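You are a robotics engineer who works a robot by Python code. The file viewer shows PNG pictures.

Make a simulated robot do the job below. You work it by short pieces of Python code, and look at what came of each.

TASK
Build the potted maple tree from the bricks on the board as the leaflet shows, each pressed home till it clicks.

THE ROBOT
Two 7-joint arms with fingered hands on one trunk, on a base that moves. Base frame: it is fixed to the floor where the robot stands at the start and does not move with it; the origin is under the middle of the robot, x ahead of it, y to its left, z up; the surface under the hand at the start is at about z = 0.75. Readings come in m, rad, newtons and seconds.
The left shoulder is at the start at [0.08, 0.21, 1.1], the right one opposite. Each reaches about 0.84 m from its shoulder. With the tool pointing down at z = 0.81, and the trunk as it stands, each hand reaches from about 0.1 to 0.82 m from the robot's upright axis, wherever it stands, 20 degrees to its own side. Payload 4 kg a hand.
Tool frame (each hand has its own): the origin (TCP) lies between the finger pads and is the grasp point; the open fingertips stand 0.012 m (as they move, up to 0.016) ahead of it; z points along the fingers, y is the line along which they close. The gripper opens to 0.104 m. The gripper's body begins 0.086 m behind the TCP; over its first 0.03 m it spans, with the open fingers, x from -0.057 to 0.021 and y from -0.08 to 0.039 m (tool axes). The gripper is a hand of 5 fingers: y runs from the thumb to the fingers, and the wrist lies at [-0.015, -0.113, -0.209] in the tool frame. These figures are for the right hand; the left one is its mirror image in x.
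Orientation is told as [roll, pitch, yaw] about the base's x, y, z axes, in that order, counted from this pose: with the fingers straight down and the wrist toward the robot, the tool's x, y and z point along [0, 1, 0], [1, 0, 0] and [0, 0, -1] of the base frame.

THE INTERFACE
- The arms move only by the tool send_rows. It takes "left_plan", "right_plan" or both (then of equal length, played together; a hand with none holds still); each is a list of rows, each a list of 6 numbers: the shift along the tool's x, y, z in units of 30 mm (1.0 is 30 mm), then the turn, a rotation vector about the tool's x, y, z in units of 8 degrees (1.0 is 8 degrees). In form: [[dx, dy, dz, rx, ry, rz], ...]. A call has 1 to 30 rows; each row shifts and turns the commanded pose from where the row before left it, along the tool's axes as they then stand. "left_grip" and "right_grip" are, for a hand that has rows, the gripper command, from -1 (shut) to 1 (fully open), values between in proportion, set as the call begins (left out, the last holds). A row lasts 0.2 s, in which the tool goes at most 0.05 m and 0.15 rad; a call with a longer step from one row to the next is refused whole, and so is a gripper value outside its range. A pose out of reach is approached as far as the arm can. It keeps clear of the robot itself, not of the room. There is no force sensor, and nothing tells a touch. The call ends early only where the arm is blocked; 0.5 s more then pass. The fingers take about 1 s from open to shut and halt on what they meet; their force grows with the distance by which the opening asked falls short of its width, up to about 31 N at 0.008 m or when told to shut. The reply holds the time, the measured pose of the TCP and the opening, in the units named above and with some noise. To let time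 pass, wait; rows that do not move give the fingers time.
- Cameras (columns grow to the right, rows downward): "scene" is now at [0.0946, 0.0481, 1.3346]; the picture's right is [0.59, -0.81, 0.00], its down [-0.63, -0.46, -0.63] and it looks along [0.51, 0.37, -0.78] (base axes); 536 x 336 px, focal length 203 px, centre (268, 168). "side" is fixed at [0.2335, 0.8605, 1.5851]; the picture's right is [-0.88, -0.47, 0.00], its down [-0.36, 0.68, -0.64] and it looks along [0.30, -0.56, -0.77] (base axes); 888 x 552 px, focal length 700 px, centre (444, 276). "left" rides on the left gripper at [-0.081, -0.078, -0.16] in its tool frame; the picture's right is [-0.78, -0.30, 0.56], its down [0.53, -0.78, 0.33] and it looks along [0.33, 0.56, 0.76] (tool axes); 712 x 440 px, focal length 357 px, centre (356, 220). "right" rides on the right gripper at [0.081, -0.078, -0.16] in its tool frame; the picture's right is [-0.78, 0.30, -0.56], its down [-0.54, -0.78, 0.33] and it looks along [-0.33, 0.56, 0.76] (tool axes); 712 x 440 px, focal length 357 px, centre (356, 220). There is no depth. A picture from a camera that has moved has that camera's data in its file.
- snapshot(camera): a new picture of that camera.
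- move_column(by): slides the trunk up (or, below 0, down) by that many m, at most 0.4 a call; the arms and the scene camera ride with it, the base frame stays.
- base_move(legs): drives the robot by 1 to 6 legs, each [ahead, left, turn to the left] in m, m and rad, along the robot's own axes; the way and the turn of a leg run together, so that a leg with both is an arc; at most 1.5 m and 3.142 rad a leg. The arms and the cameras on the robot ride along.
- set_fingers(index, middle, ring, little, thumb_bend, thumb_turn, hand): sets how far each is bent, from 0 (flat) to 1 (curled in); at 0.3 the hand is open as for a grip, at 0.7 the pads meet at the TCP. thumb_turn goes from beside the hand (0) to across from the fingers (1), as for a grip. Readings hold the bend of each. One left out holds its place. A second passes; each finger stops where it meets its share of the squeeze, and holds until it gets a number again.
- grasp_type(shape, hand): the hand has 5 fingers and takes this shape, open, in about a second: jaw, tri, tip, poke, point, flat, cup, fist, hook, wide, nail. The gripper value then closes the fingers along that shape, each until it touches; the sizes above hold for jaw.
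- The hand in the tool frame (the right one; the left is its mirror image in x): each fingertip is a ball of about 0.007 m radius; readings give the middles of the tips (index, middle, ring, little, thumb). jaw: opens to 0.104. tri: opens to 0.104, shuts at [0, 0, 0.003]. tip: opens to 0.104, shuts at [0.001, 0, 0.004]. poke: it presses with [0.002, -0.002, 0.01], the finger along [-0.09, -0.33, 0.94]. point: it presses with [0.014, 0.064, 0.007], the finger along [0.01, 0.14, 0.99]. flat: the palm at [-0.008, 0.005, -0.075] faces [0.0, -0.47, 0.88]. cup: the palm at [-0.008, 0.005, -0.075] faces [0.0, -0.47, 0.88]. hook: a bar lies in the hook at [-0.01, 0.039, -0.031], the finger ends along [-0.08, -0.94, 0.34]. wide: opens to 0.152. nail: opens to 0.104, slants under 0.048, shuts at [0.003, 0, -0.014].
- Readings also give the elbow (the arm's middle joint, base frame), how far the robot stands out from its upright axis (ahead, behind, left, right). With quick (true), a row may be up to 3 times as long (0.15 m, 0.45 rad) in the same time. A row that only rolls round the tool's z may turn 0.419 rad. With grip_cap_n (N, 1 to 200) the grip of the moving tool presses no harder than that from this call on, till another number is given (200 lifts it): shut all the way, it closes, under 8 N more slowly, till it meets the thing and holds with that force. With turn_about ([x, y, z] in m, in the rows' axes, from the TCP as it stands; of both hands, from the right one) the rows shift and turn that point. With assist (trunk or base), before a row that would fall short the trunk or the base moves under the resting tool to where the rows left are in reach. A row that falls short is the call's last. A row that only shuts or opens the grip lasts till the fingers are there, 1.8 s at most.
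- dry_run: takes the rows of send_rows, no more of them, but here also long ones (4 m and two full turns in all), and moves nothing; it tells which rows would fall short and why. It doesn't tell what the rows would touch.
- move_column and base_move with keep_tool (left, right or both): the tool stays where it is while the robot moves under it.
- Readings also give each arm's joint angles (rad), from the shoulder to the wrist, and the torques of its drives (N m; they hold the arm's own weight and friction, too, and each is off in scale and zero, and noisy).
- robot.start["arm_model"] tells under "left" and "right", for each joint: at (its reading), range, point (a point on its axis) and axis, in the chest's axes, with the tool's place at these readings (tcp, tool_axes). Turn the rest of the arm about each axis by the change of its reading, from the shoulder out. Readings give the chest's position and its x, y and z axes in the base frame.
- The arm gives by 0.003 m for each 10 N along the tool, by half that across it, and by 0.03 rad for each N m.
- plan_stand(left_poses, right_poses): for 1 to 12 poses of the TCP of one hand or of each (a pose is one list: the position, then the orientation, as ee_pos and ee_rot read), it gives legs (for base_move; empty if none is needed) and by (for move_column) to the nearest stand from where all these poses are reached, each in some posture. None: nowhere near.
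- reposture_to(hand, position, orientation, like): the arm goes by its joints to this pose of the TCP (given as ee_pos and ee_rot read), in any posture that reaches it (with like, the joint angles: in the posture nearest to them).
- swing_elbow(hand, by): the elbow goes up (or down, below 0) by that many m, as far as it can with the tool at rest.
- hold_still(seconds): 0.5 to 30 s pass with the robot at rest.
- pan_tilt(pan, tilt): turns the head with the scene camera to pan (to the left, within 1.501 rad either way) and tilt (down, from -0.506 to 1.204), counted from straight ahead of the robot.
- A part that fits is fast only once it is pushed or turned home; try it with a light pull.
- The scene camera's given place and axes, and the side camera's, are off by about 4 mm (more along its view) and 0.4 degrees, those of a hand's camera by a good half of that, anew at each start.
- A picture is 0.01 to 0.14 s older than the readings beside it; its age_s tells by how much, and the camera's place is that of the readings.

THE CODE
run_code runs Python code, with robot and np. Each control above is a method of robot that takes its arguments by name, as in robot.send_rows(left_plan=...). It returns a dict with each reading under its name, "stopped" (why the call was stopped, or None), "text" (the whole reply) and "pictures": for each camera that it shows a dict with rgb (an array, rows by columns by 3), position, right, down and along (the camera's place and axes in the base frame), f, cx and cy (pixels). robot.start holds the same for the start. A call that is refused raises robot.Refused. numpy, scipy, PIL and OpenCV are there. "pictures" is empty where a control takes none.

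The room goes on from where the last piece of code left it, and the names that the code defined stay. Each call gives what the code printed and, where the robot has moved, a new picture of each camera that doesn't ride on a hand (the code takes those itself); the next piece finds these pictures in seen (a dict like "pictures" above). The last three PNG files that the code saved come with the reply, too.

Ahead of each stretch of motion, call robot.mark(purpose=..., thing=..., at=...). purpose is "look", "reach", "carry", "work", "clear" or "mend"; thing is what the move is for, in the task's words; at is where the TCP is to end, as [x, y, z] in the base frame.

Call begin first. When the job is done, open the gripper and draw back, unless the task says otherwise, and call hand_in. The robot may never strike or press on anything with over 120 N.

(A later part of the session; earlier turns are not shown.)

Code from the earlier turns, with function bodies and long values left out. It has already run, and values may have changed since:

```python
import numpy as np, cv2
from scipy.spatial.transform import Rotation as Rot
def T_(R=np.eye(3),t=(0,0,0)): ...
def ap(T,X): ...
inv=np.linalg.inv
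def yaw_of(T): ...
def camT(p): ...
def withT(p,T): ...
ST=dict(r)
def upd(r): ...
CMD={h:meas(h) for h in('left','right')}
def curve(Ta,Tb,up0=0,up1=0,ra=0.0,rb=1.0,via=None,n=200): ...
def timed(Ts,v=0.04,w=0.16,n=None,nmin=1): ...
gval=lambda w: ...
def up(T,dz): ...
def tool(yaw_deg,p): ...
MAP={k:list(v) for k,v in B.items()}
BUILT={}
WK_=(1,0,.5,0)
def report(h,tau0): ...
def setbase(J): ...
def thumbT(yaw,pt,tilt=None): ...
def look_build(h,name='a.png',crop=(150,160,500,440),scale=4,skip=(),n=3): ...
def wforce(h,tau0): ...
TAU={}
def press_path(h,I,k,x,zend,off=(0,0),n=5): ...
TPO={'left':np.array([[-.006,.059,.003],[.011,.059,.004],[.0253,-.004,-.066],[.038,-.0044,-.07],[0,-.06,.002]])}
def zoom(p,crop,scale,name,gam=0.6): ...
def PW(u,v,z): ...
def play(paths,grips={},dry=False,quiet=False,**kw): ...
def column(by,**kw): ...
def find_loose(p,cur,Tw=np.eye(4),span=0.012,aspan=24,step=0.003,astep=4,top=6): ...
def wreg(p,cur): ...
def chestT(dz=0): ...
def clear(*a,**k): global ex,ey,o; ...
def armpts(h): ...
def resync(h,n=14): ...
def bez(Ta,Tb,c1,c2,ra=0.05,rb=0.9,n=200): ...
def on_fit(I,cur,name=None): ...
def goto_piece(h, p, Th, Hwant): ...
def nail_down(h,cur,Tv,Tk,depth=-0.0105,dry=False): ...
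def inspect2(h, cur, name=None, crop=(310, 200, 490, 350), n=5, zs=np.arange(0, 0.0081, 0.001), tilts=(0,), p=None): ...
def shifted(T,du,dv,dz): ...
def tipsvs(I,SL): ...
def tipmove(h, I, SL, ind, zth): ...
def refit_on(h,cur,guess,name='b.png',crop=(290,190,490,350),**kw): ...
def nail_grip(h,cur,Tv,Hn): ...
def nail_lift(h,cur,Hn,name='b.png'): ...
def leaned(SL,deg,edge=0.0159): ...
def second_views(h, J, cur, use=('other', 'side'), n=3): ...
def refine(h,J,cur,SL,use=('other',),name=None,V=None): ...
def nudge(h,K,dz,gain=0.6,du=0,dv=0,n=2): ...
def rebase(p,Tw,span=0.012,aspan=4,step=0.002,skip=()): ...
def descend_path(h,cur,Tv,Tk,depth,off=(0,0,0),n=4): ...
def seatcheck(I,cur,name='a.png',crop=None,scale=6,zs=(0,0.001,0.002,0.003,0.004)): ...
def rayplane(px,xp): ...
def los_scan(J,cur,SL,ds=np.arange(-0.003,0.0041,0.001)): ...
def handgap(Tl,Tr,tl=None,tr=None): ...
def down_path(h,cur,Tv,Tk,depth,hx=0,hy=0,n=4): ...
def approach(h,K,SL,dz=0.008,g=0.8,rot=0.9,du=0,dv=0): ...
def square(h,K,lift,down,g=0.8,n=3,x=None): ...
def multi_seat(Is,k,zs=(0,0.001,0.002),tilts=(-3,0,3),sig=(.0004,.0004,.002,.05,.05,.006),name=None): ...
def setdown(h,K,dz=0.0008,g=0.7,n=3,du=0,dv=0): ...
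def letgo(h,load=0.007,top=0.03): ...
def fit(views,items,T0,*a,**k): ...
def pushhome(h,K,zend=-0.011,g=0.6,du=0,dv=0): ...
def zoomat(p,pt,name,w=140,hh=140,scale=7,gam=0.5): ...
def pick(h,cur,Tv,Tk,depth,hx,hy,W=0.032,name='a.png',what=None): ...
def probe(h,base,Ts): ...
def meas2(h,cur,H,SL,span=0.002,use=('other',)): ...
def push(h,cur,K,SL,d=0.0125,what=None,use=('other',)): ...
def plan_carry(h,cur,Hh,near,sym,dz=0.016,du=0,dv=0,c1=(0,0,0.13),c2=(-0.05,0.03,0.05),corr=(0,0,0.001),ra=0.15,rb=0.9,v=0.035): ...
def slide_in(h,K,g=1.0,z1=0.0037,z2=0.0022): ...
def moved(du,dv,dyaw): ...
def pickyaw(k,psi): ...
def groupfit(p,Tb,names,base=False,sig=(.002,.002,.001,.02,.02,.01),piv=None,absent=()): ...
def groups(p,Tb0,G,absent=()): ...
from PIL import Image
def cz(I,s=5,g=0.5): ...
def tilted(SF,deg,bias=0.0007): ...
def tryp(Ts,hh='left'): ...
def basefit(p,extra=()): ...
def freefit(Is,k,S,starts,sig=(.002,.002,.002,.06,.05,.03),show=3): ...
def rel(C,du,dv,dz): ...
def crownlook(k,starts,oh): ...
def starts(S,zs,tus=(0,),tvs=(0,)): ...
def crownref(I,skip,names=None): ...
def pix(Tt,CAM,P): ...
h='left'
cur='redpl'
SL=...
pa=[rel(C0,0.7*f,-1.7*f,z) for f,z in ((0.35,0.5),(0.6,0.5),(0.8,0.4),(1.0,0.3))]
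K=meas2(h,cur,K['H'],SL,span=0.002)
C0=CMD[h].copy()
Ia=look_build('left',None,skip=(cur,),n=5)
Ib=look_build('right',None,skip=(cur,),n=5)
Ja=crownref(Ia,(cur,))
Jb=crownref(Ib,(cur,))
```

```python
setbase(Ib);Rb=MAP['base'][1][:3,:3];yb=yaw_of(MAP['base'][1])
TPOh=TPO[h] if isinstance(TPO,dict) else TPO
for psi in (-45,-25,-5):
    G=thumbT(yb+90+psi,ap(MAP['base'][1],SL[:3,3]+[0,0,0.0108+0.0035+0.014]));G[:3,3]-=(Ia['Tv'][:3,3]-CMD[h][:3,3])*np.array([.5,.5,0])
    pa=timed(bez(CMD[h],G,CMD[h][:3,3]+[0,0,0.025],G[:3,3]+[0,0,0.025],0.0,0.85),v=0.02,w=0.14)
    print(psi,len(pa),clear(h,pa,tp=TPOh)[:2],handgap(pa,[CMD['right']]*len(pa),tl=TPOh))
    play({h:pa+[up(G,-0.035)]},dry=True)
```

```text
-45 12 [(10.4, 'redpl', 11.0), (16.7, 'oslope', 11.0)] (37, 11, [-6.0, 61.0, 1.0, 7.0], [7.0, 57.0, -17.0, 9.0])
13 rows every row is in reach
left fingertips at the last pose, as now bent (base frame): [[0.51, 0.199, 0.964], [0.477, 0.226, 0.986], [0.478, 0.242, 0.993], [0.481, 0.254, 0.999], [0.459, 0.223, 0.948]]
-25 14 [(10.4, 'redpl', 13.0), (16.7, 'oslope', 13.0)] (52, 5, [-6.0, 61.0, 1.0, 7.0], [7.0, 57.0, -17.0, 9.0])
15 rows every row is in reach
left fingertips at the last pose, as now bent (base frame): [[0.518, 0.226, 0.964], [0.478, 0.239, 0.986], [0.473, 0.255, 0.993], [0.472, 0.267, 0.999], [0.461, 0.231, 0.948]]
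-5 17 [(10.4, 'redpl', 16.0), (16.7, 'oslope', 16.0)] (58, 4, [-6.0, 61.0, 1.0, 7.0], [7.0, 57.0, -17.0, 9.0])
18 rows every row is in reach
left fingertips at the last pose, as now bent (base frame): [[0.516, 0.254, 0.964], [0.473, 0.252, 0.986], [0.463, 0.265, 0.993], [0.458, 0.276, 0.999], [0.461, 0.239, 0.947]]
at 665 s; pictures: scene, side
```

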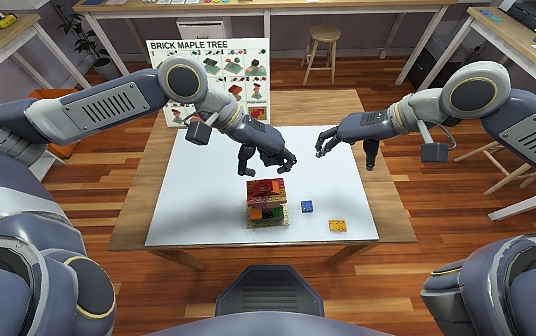

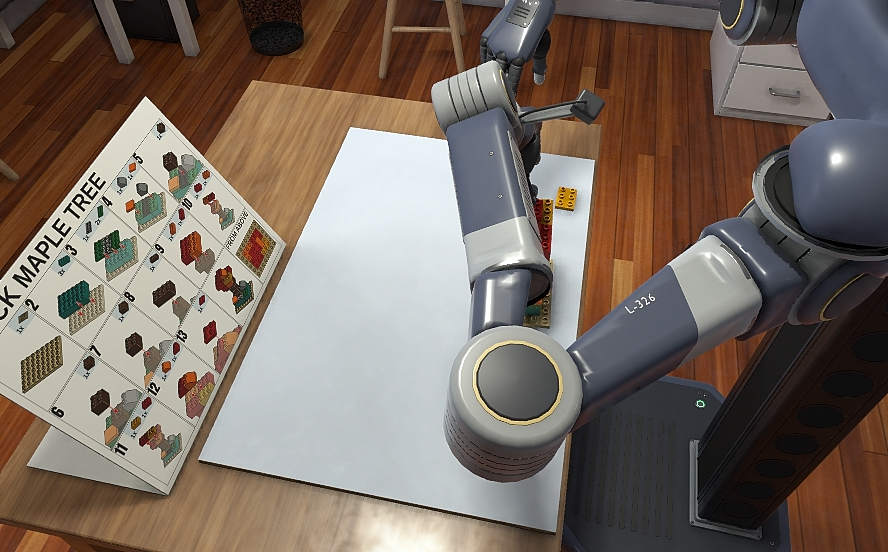

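```python
G=thumbT(yb+90-2,ap(MAP['base'][1],SL[:3,3]+[0,0,0.0108+0.0035+0.014]));G[:3,3]-=(Ia['Tv'][:3,3]-CMD[h][:3,3])*np.array([.5,.5,0])
pa=timed(bez(CMD[h],G,CMD[h][:3,3]+[0,0,0.025],G[:3,3]+[0,0,0.025],0.0,0.85),v=0.02,w=0.16)
print(len(pa),clear(h,pa,tp=TPOh)[:2],handgap(pa,[CMD['right']]*len(pa),tl=TPOh))
play({h:pa+[up(G,-0.035)]},dry=True)
robot.mark(purpose='reach',thing='red 2x2 plate',at=pa[-1][:3,3].tolist())
r=robot.grasp_type(shape='tri',hand='left');upd(r)
play({h:pa},{h:1.0},grip_cap_n=200);TAU[h]=ST[h+'_joint torques']
Ia,Ib,Ts,th=crownlook(cur,starts(SL,(0.0035,),(0,2),(0,)),'right')
```

```text
16 [(10.4, 'redpl', 15.0), (16.7, 'oslope', 15.0)] (59, 4, [-6.0, 61.0, 1.0, 7.0], [7.0, 57.0, -17.0, 9.0])
17 rows every row is in reach
left fingertips at the last pose, as now bent (base frame): [[0.514, 0.258, 0.964], [0.472, 0.254, 0.986], [0.461, 0.266, 0.994], [0.456, 0.277, 0.999], [0.461, 0.24, 0.948]]
left 16 rows t 669.9 pos [0.4914 0.2499 0.9763] meas-cmd mm [-0.4 -1.1 -0.3] mrad [ 3.  3. -3.] w 0.0999 elbow [0.405, 0.4875, 1.2354]
  world [-1.  -0.9 -0.2  0.1  1.  -0.5] 50 build [-0.2 -0.2  0.1 -1.3 -2.6  2.4] 353 476
  world [-0.6  0.4  0.5  0.1  0.7  0.5] 302 build [ 0.   0.1  0.1 -1.1 -1.8  0.1] 1352 1991
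   redpl (139, [0.04, -0.11, 3.58], [0.3, 0.6, 0.1]) of 264
   redpl (137, [0.11, 0.06, 3.7], [1.4, 0.1, -0.1]) of 264
thumb vs seat [ 0.2 -0.8 27.1]
at 670 s; pictures: scene, side, a.png, b.png
```

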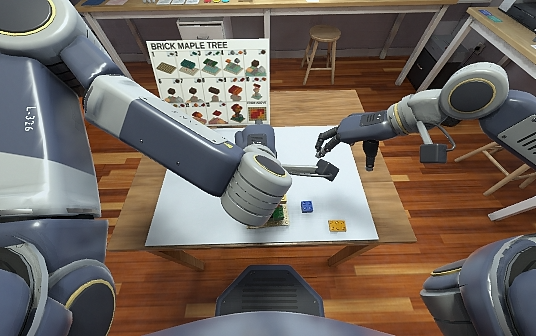

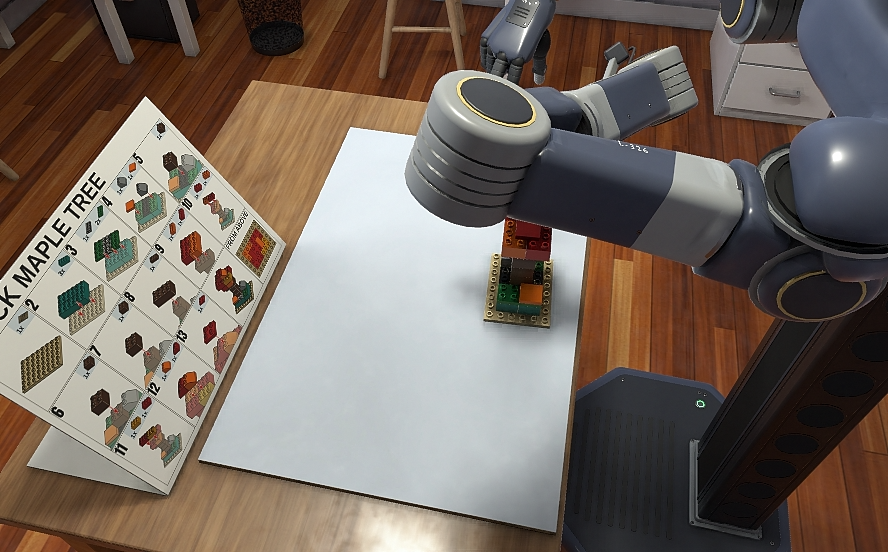

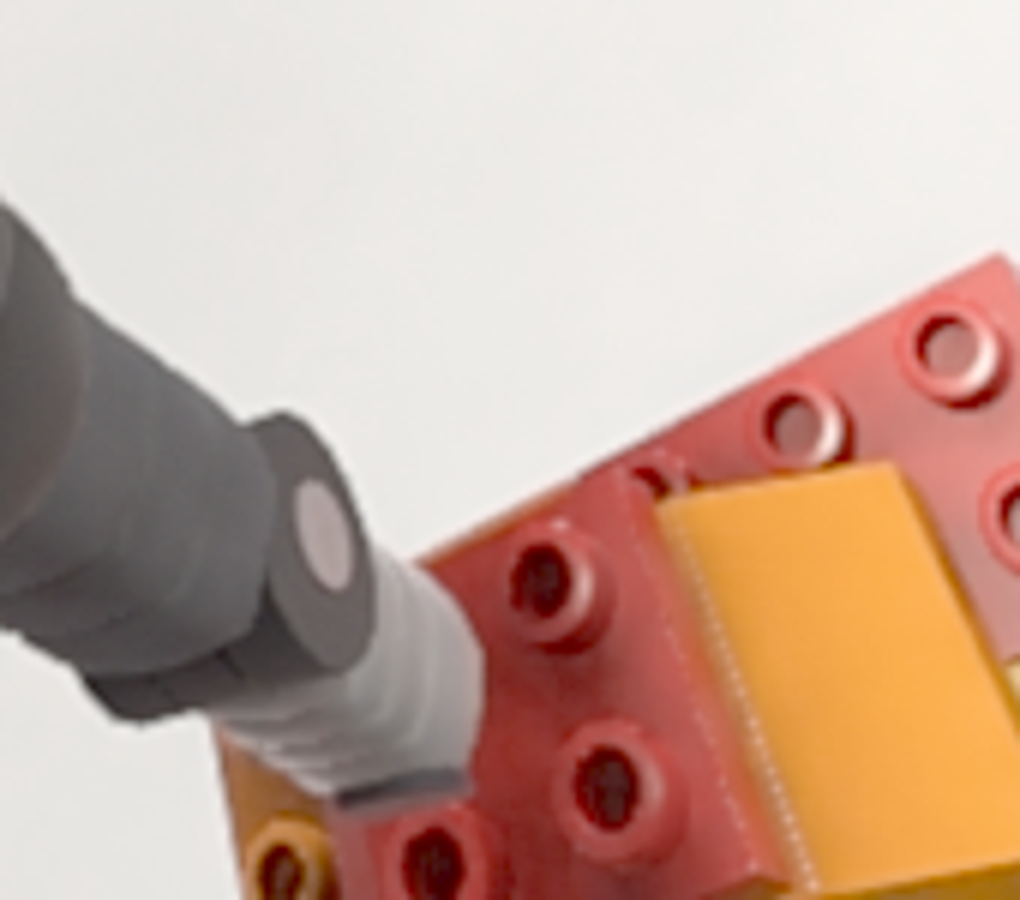

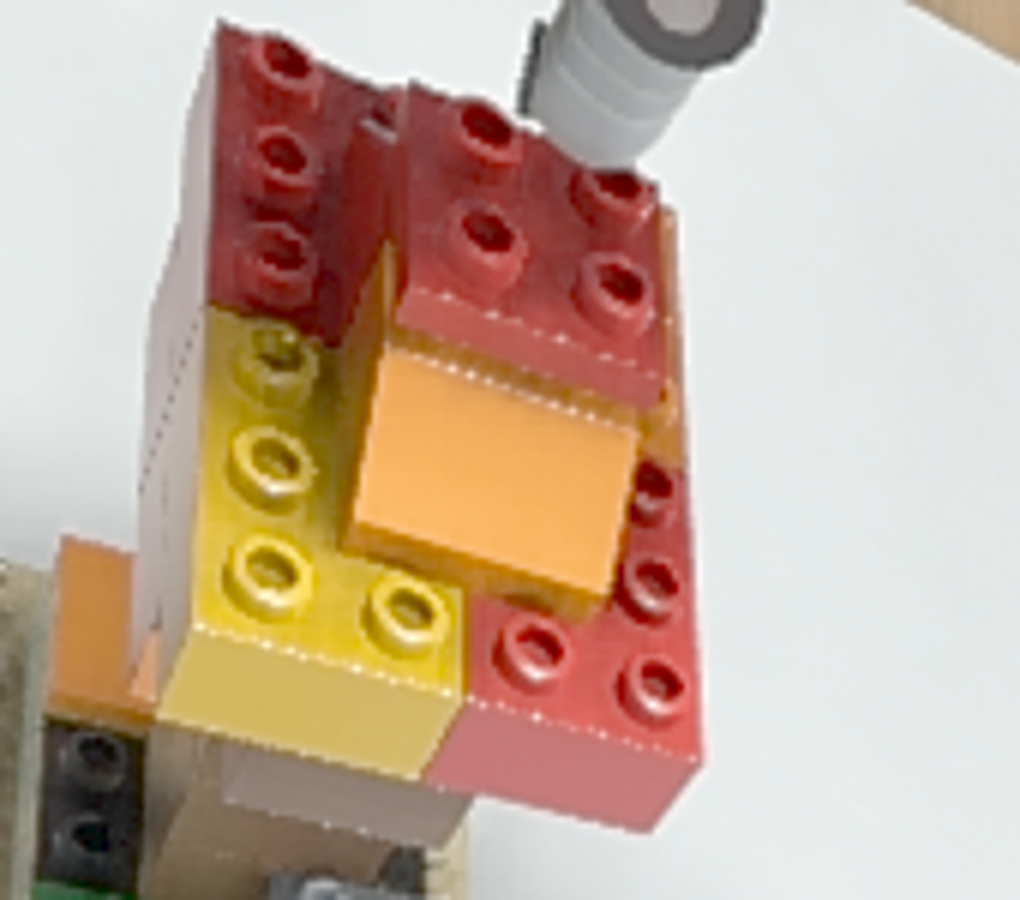

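```python
C0=CMD[h].copy();CP0=C0.copy()
pa=[rel(C0,*d) for d in ((-0.6,1.3,-7),(-0.7,1.7,-12),(-0.7,2.2,-17),(-0.7,2.9,-22),(-0.7,3.6,-26.5))]
robot.mark(purpose='work',thing='red 2x2 plate',at=pa[-1][:3,3].tolist())
play({h:pa});print('F',np.round(wforce(h,TAU[h]),1))
Ia,Ib,Ts,th=crownlook(cur,starts(SL,(0.0,0.0015),(-3,0,3),(-2,2)),'right')
```

```text
left 5 rows t 671.3 pos [0.4944 0.2496 0.9598] meas-cmd mm [-0.5 -3.3  9.7] mrad [-8. 30. -2.] w 0.1016 elbow [0.4087, 0.4881, 1.2234]
F [ 0.7 -0.7 16. ]
  world [-0.8 -1.  -0.2  0.3  0.7 -0.8] 69 build [-0.1 -0.4  0.   1.5 -4.1  2.9] 380 513
  world [0.2 1.  0.5 0.4 0.1 0.2] 304 build [ 0.   0.2  0.   2.7 -3.  -0.6] 1354 1998
   redpl (144, [-0.11, 0.1, -0.4], [0.4, -1.7, -0.2]) of 254
   redpl (139, [-0.02, -0.08, 0.14], [0.2, -0.4, -0.1]) of 260
   redpl (137, [-0.06, -0.03, 0.11], [1.1, -0.2, -0.2]) of 259
thumb vs seat [-0.3  0.7 12.6]
at 672 s; pictures: scene, side, a.png, b.png
```

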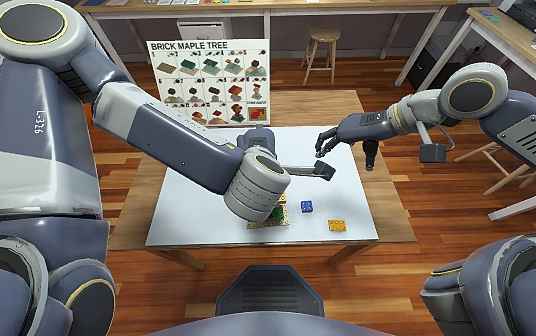

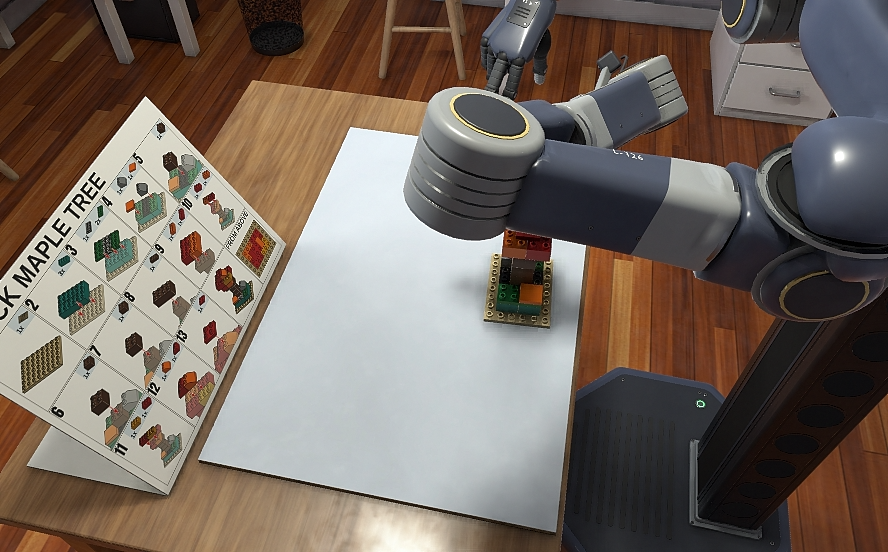

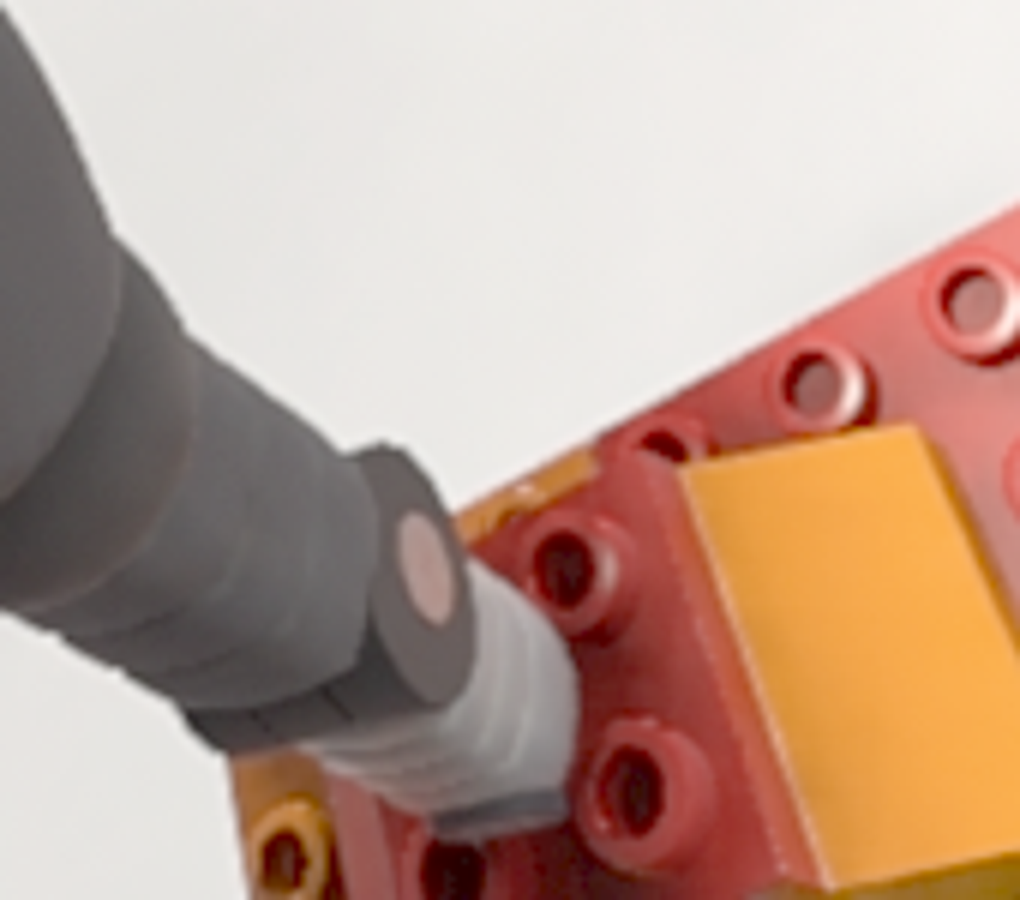

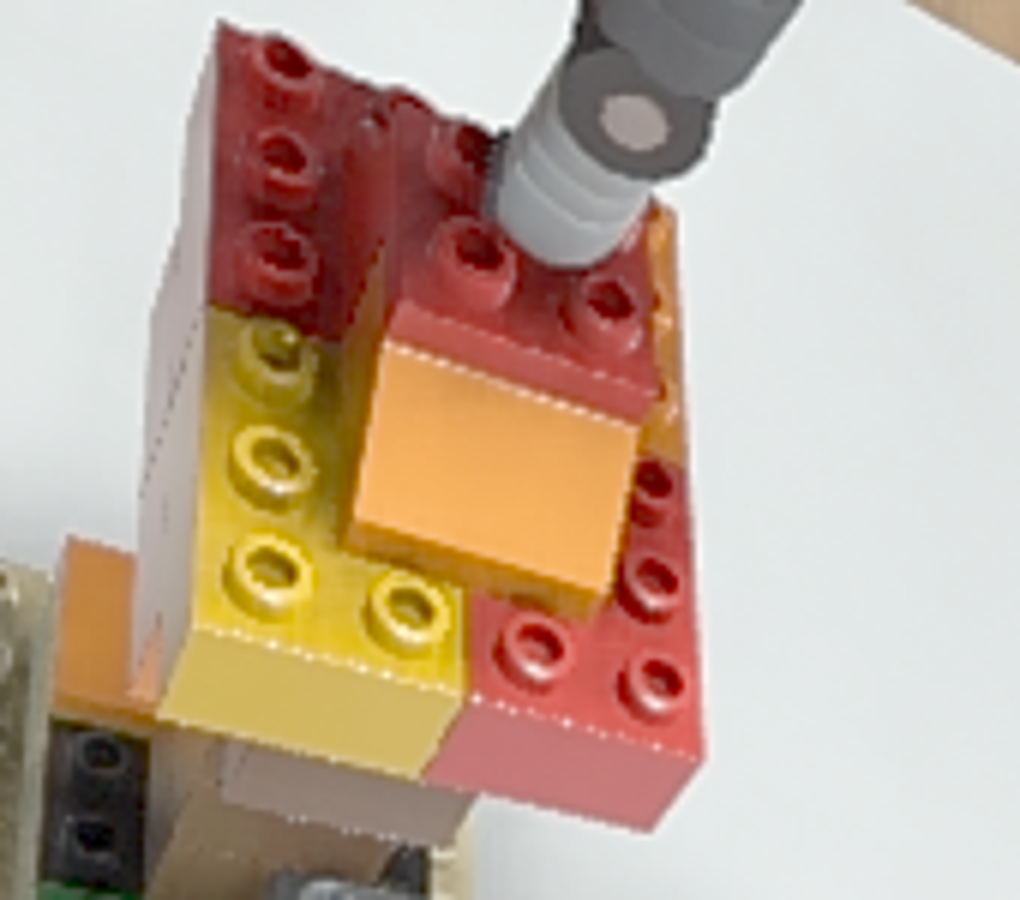

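```python
C0=CMD[h].copy()
pa=[rel(C0,*d) for d in ((0.5,0.9,-3),(0.9,1.8,-6))]
robot.mark(purpose='work',thing='red 2x2 plate',at=pa[-1][:3,3].tolist())
play({h:pa});print('F',np.round(wforce(h,TAU[h]),1))
Ia,Ib,Ts,th=crownlook(cur,starts(SL,(0.0,),(-1,1),(-1,1)),'right')
```

```text
left 2 rows t 672.6 pos [0.4972 0.25   0.9574] meas-cmd mm [ 0.3 -2.7 13.3] mrad [-13.  48.  -9.] w 0.1016 elbow [0.405, 0.4957, 1.2255]
F [-0.4 -0.9 26.3]
  world [-1.1 -1.4 -0.3  0.1  1.  -1.2] 75 build [-0.1 -0.4 -0.4  2.3 -3.4  4.5] 369 502
  world [ 0.2  1.1  0.5  0.4 -0.   0.5] 304 build [-0.   0.2 -0.1  4.  -2.6 -0.5] 1372 2009
   redpl (138, [-0.15, -0.25, 0.28], [0.1, 0.8, 0.1]) of 249
   redpl (136, [-0.1, -0.04, -0.52], [0.4, -2.5, -0.1]) of 239
   redpl (134, [-0.15, -0.21, 0.2], [0.6, 0.6, 0.0]) of 247
thumb vs seat [ 0.6  0.5 12.1]
at 673 s; pictures: scene, side, a.png, b.png
```

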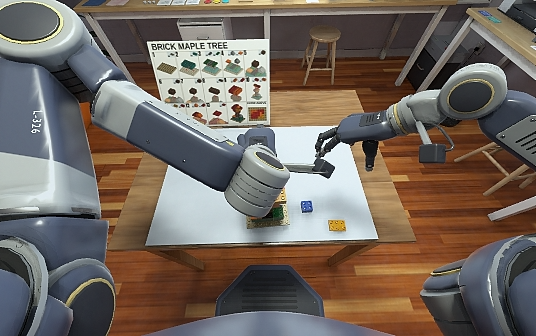

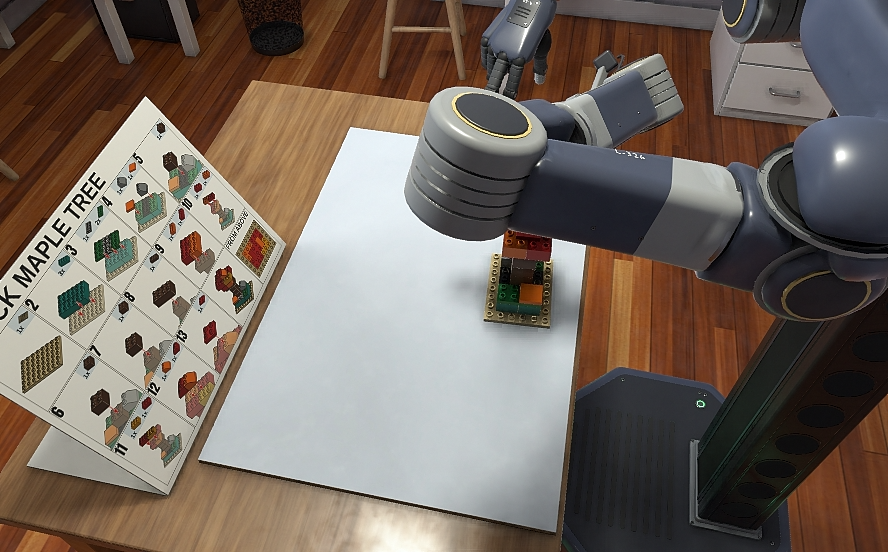

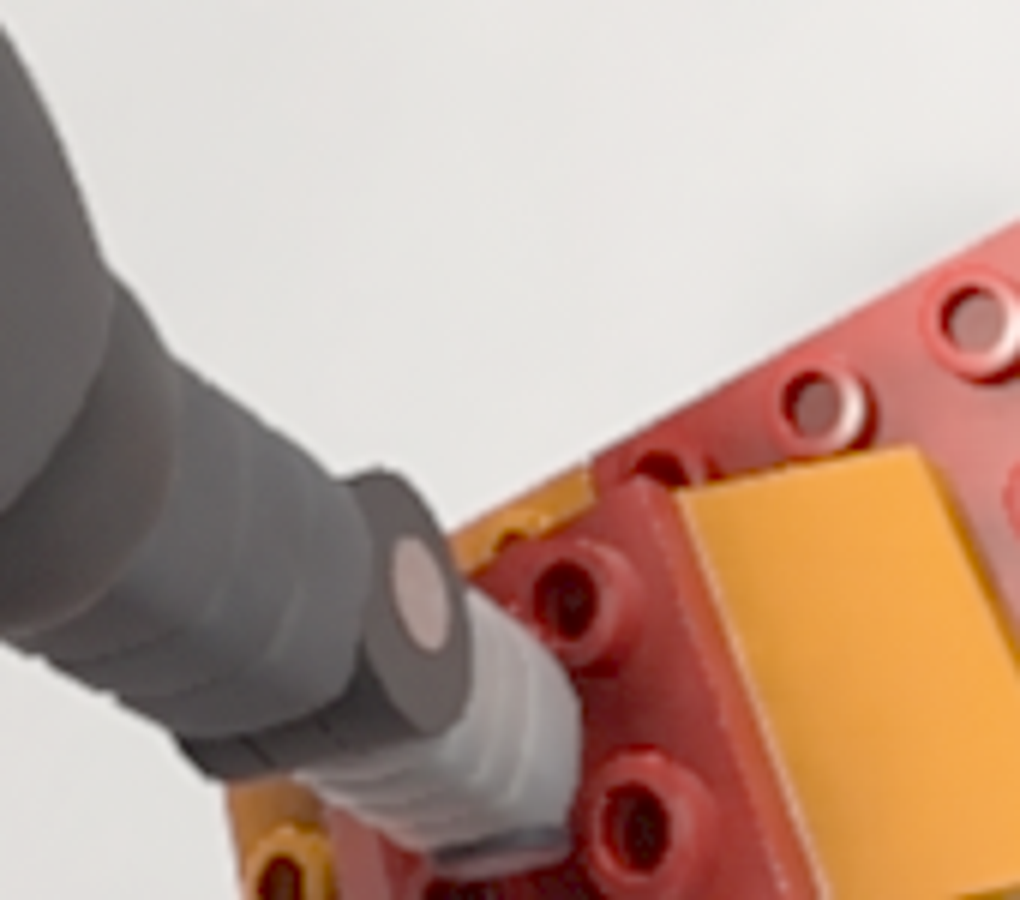

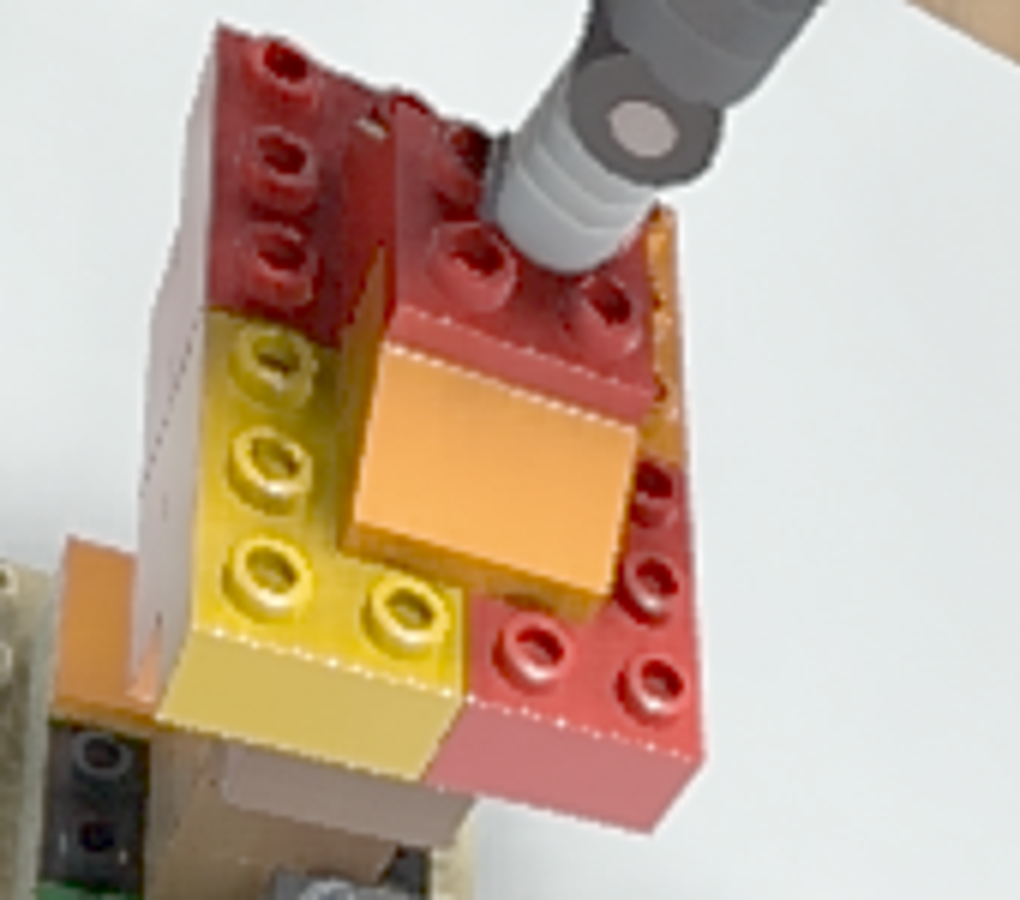

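```python
C0=CMD[h].copy()
lg=[rel(C0,-0.4,-1.6,6),rel(C0,-0.6,-2.8,14),rel(C0,-0.6,-3,27),rel(C0,-0.6,-3,44)]
WL=tool(yb+90-62,PW(-0.20,0.02,0.21))
pal=timed(bez(lg[-1],WL,lg[-1][:3,3]+Rb@np.array([-0.05,0.01,0.025]),WL[:3,3]+Rb@np.array([0.03,0.03,0.02]),0.0,0.85),n=13)
print(clear('left',pal),handgap(pal,[CMD['right']]*len(pal)))
play({h:lg+pal},dry=True)
robot.mark(purpose='clear',thing='red 2x2 plate',at=pal[-1][:3,3].tolist())
play({h:lg+pal});LOOSEON=[]
Il=look_build('left',None,n=10);Ir=look_build('right',None,n=10)
zoomat(Il['p'],ap(Il['Tb'],[0,0,0.10]),'a.png',200,210,5,0.55)
zoomat(Ir['p'],ap(Ir['Tb'],[0,0,0.10]),'b.png',200,210,5,0.55)
```

```text
[(27.0, 'redpl', 0.0), (33.4, 'rslope', 0.0), (35.8, 'oslope', 0.0), (52.6, 'or23', 0.0)] (86, 0, [-85.0, -85.0, -168.0, 32.0], [85.0, -85.0, -168.0, 32.0])
17 rows every row is in reach
left fingertips at the last pose, as now bent (base frame): [[0.425, 0.382, 0.971], [0.438, 0.395, 0.97], [0.398, 0.45, 1.031], [0.406, 0.459, 1.037], [0.342, 0.471, 0.975]]
left 17 rows t 676.5 pos [0.3888 0.4262 0.9742] meas-cmd mm [ 0.7 -1.5  1.5] mrad [ 4. -1. -1.] w 0.0999 elbow [0.061, 0.6522, 1.0955]
  world [ 0.7  0.   0.1  0.1 -0.5  0.6] 63 build [-0.6 -0.1  0.4 -0.8  8.4 -1.3] 1373 2159
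  world [ 0.1  0.1  0.3 -0.2  0.2  0.4] 305 build [-0.4  0.  -0.3 -1.   9.5  0.7] 1463 2159
at 677 s; pictures: scene, side, a.png, b.png
```

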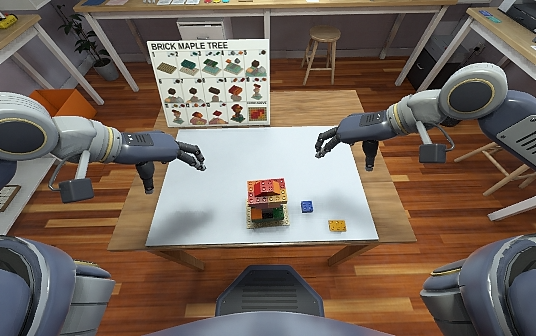

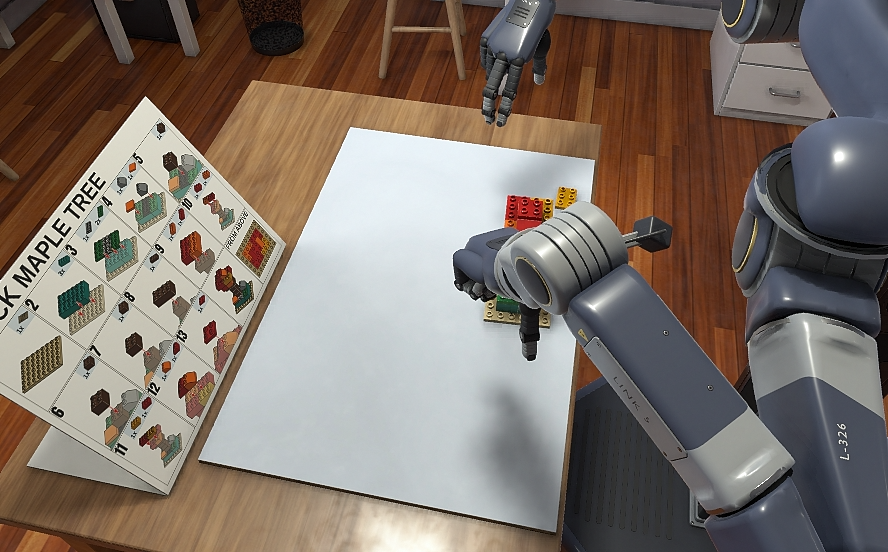

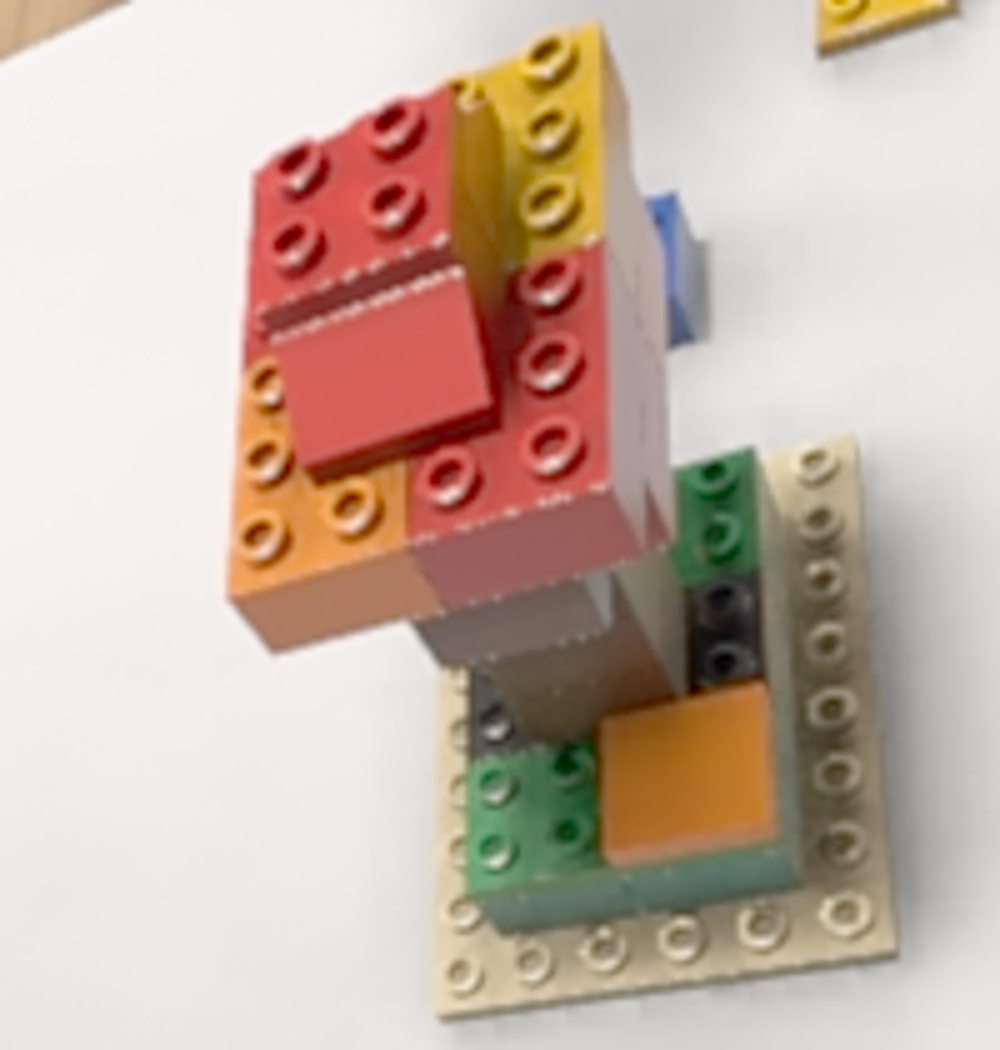

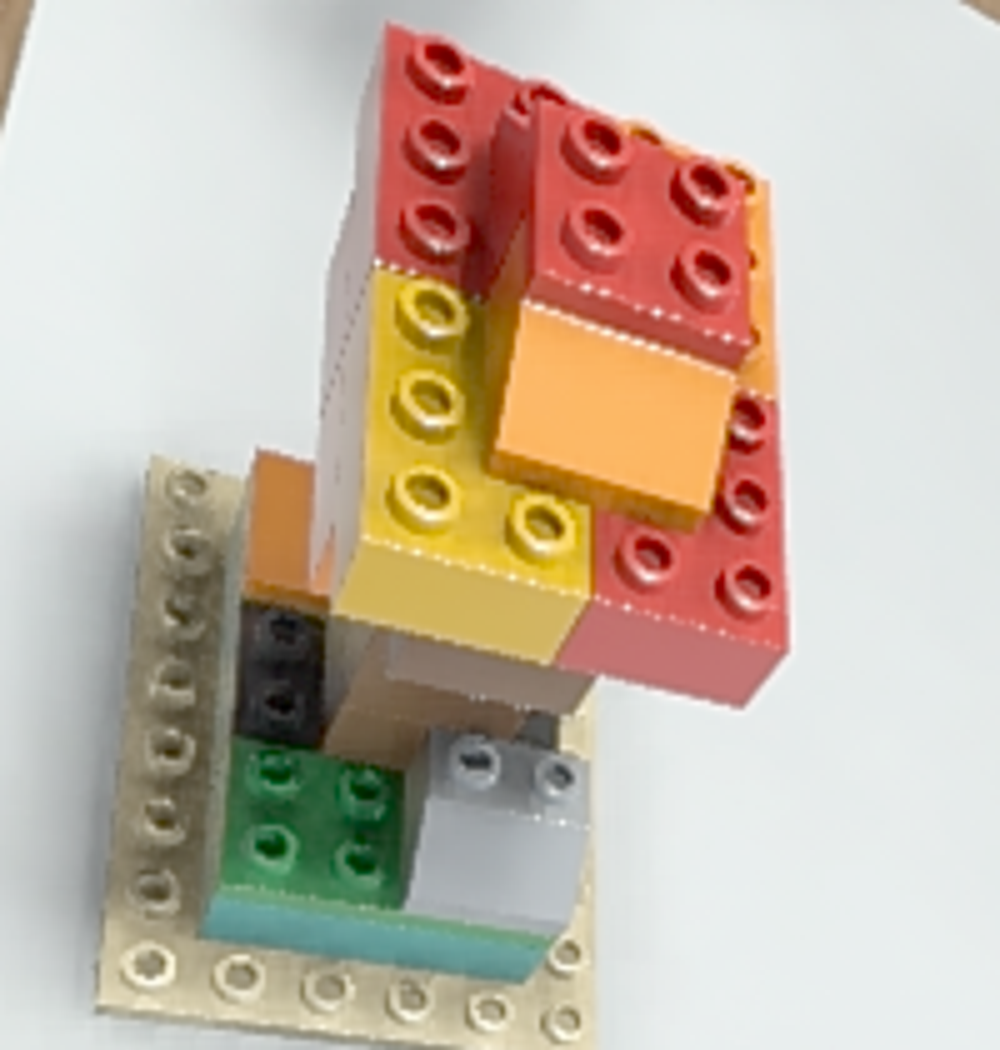

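```python
pl=Il['p'];pr=Ir['p']
Twl,TAl=basefit(pl);Twr,TAr=basefit(pr)
prr=withT(pr,TAl@inv(TAr)@camT(pr))
ALLC=['brown24','red24','or24','or23','red23N','red23R','yelF','rslope','oslope','redpl']
for g in [['brownN'],['brownR'],['brownF'],['brown24'],ALLC[1:]]:
    c=np.mean([BUILT[k][:3,3] for k in g],axis=0)+[0,0,0.01]
    items=[(MAP[k][0],T_(t=-c)@BUILT[k]) for k in g]
    oth=[(MAP['base'][0],TAl)]+[(MAP[k][0],TAl@T) for k,T in BUILT.items() if k not in g]
    T,i=fit([pl,prr],items,TAl@T_(t=c),(.002,.002,.001,.03,.03,.01),(4,3,2,1.5,1.2),others=oth,wk=WK_);D=inv(TAl@T_(t=c))@T
    print(g[:2],'z',round(c[2]*1000),'shift',np.round(D[:3,3]*1000,2),'rot',np.round(np.degrees(Rot.from_matrix(D[:3,:3]).as_rotvec()),2),i['good'],i['n'],np.round(i['sd']*1000,1))
TOP=ALLC[1:]
Jl=crownref(Il,());Jr=crownref(Ir,())
for k in ('or23','red23N','red23R','yelF','rslope','oslope','redpl'):
    _=freefit([Jl,Jr],k,BUILT[k],starts(BUILT[k],(0.0,0.0006),(0,),(0,)),sig=(.0003,.0003,.002,.05,.05,.005),show=1)
zoomat(pl,ap(TAl,[-0.016,0,0.06]),'a.png',90,90,11,0.4)
zoomat(pr,ap(TAr,[0.016,0,0.06]),'b.png',90,90,11,0.4)
```

```text
A 725 1174 0.32
A 786 1165 0.3
['brownN'] z 42 shift [ 0.26 -0.19 -0.09] rot [ 0.04  0.12 -0.04] 60 77 [ 0.6  0.2  0.7 25.4 27.7  8.5]
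['brownR'] z 61 shift [ 0.47  0.07 -0.12] rot [ 0.12  0.01 -0.03] 52 79 [ 0.6  0.3  0.8 26.7 29.6  9. ]
['brownF'] z 80 shift [ 0.19 -0.12  0.04] rot [0.05 0.01 0.02] 13 21 [ 1.1  0.4  1.  29.  29.8  9.6]
['brown24'] z 100 shift [ 0.91 -0.26 -0.5 ] rot [ 0.01 -0.17  0.1 ] 60 68 [ 0.4  0.2  0.4 22.5 25.   6.8]
['red24', 'or24'] z 142 shift [ 1.28 -0.16 -0.15] rot [0.05 0.78 0.14] 1168 1744 [0.1 0.  0.1 2.  2.3 1.4]
crown [ 0.53  0.18 -0.39] [ 0.02 -0.03  0.04] 549 857
crown [ 0.28 -0.1   0.34] [-0.02  0.19  0.04] 636 891
   or23 (166, [0.03, -0.02, -0.01], [-0.0, 0.1, -0.0]) of 220
   red23N (144, [-0.02, -0.13, 0.3], [0.3, 0.4, -0.0]) of 194
   red23R (203, [-0.09, 0.0, -0.13], [-0.3, 0.1, -0.0]) of 331
   yelF (224, [0.02, 0.1, -0.27], [-0.2, -0.3, 0.1]) of 321
   rslope (78, [0.02, 0.0, 0.12], [0.7, -0.5, 0.0]) of 126
   oslope (80, [-0.03, 0.04, -0.14], [0.0, -0.7, 0.0]) of 113
   redpl (208, [0.08, -0.04, 0.12], [0.3, -0.1, -0.0]) of 340
at 677 s; pictures: a.png, b.png
```

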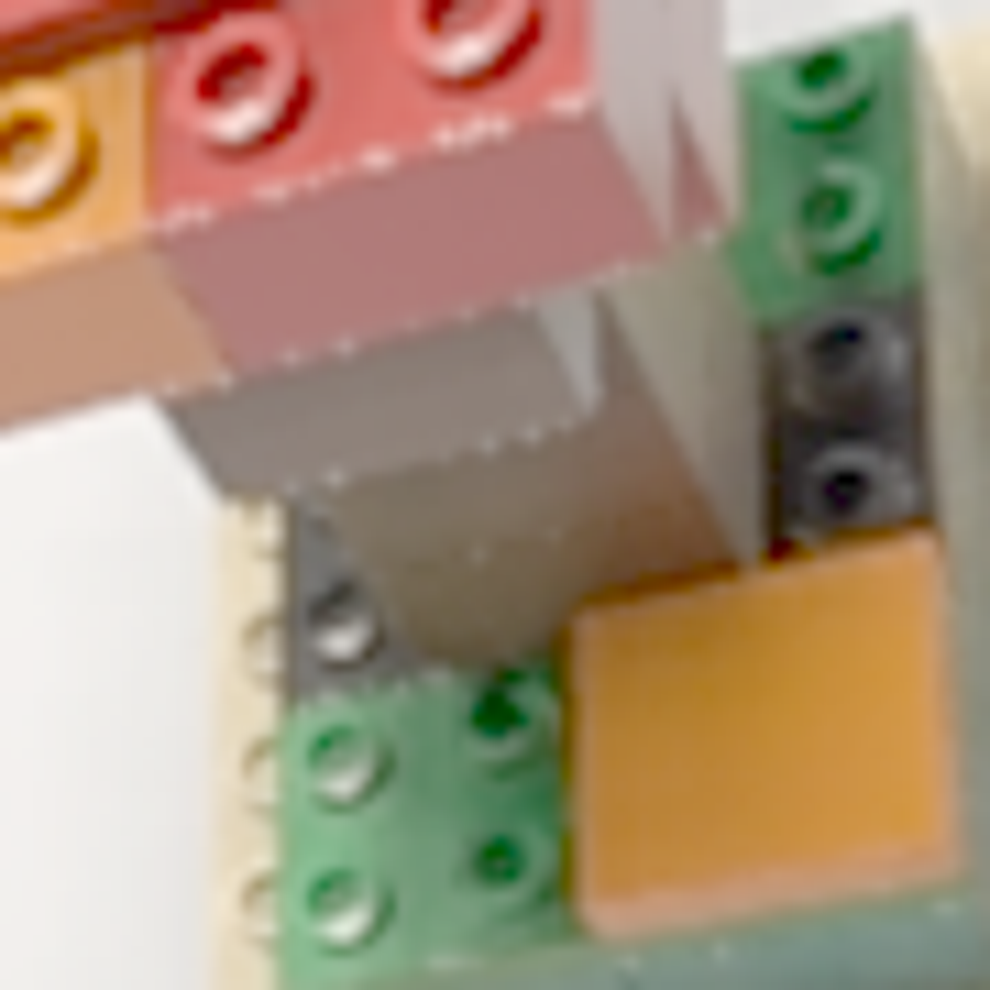

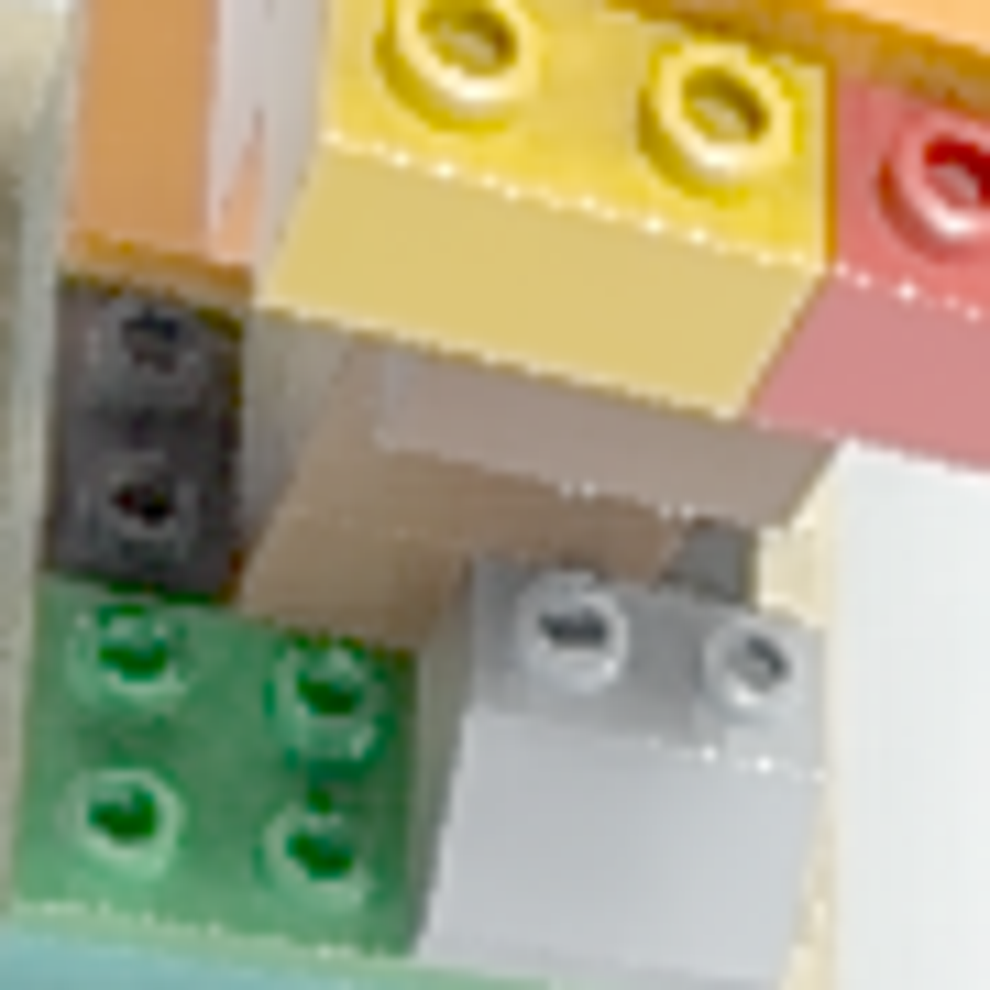

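```python
EL=rel(CMD['left'],-50,10,45);ER=rel(CMD['right'],60,10,45)
pal=timed(curve(CMD['left'],EL),n=5);par=timed(curve(CMD['right'],ER),n=5)
print(clear('left',pal),clear('right',par))
play({'left':pal,'right':par},dry=True)
robot.mark(purpose='clear',thing='potted maple tree',at=par[-1][:3,3].tolist())
play({'left':pal,'right':par},{'left':1.0,'right':1.0})
Il=look_build('left',None,n=6);Ir=look_build('right',None,n=6)
print('plate now',np.round(MAP['base'][1][:3,3],4),round(yaw_of(MAP['base'][1]),1))
s0=robot.start['pictures']['side'];s1=robot.snapshot(camera='side')['pictures']['side']
cr=(200,110,640,530)
Image.fromarray(np.hstack([np.asarray(s['rgb'])[cr[1]:cr[3],cr[0]:cr[2]] for s in (s0,s1)]).astype('uint8')).resize((1760,840),Image.BICUBIC).save('a.png')
zoomat(Ir['p'],ap(Ir['Tb'],[0,0,0.09]),'b.png',170,180,6,0.6)
```

```text
[(111.8, 'or23', 0.0), (118.6, 'red23R', 0.0), (120.0, 'rslope', 0.0), (133.0, 'redpl', 0.0)] [(99.4, 'red23N', 0.0), (109.3, 'oslope', 0.0), (109.9, 'yelF', 0.0), (122.2, 'redpl', 0.0)]
5 rows every row is in reach
left fingertips at the last pose, as now bent (base frame): [[0.417, 0.432, 1.016], [0.43, 0.445, 1.015], [0.39, 0.501, 1.076], [0.398, 0.51, 1.082], [0.336, 0.517, 1.018]]
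right fingertips at the last pose, as now bent (base frame): [[0.563, 0.075, 1.009], [0.58, 0.075, 1.009], [0.587, 0.008, 1.069], [0.597, 0.004, 1.075], [0.555, -0.041, 1.011]]
left 5 rows t 678.5 pos [0.3801 0.4774 1.0202] meas-cmd mm [-0.  -0.7  2.5] mrad [ 4. -1. -1.] w 0.0999 elbow [0.041, 0.6489, 1.1072]
right 5 rows t 678.5 pos [0.5627 0.02   1.0132] meas-cmd mm [1.4 2.3 0.5] mrad [-1.  3.  0.] w 0.0981 elbow [0.3771, -0.3175, 1.1275]
  world [-0.6 -0.2 -0.2 -0.1  0.8 -0.7] 27 build [-0.5  0.1  0.4 -0.3  8.7 -0.6] 1391 2206
  world [-0.8  0.4 -0.9  0.   0.6  0.2] 306 build [-0.3  0.   0.1 -1.3  7.9  1.2] 1500 2206
plate now [0.4388 0.2332 0.7627] -69.7
at 679 s; pictures: scene, side, a.png, b.png
```

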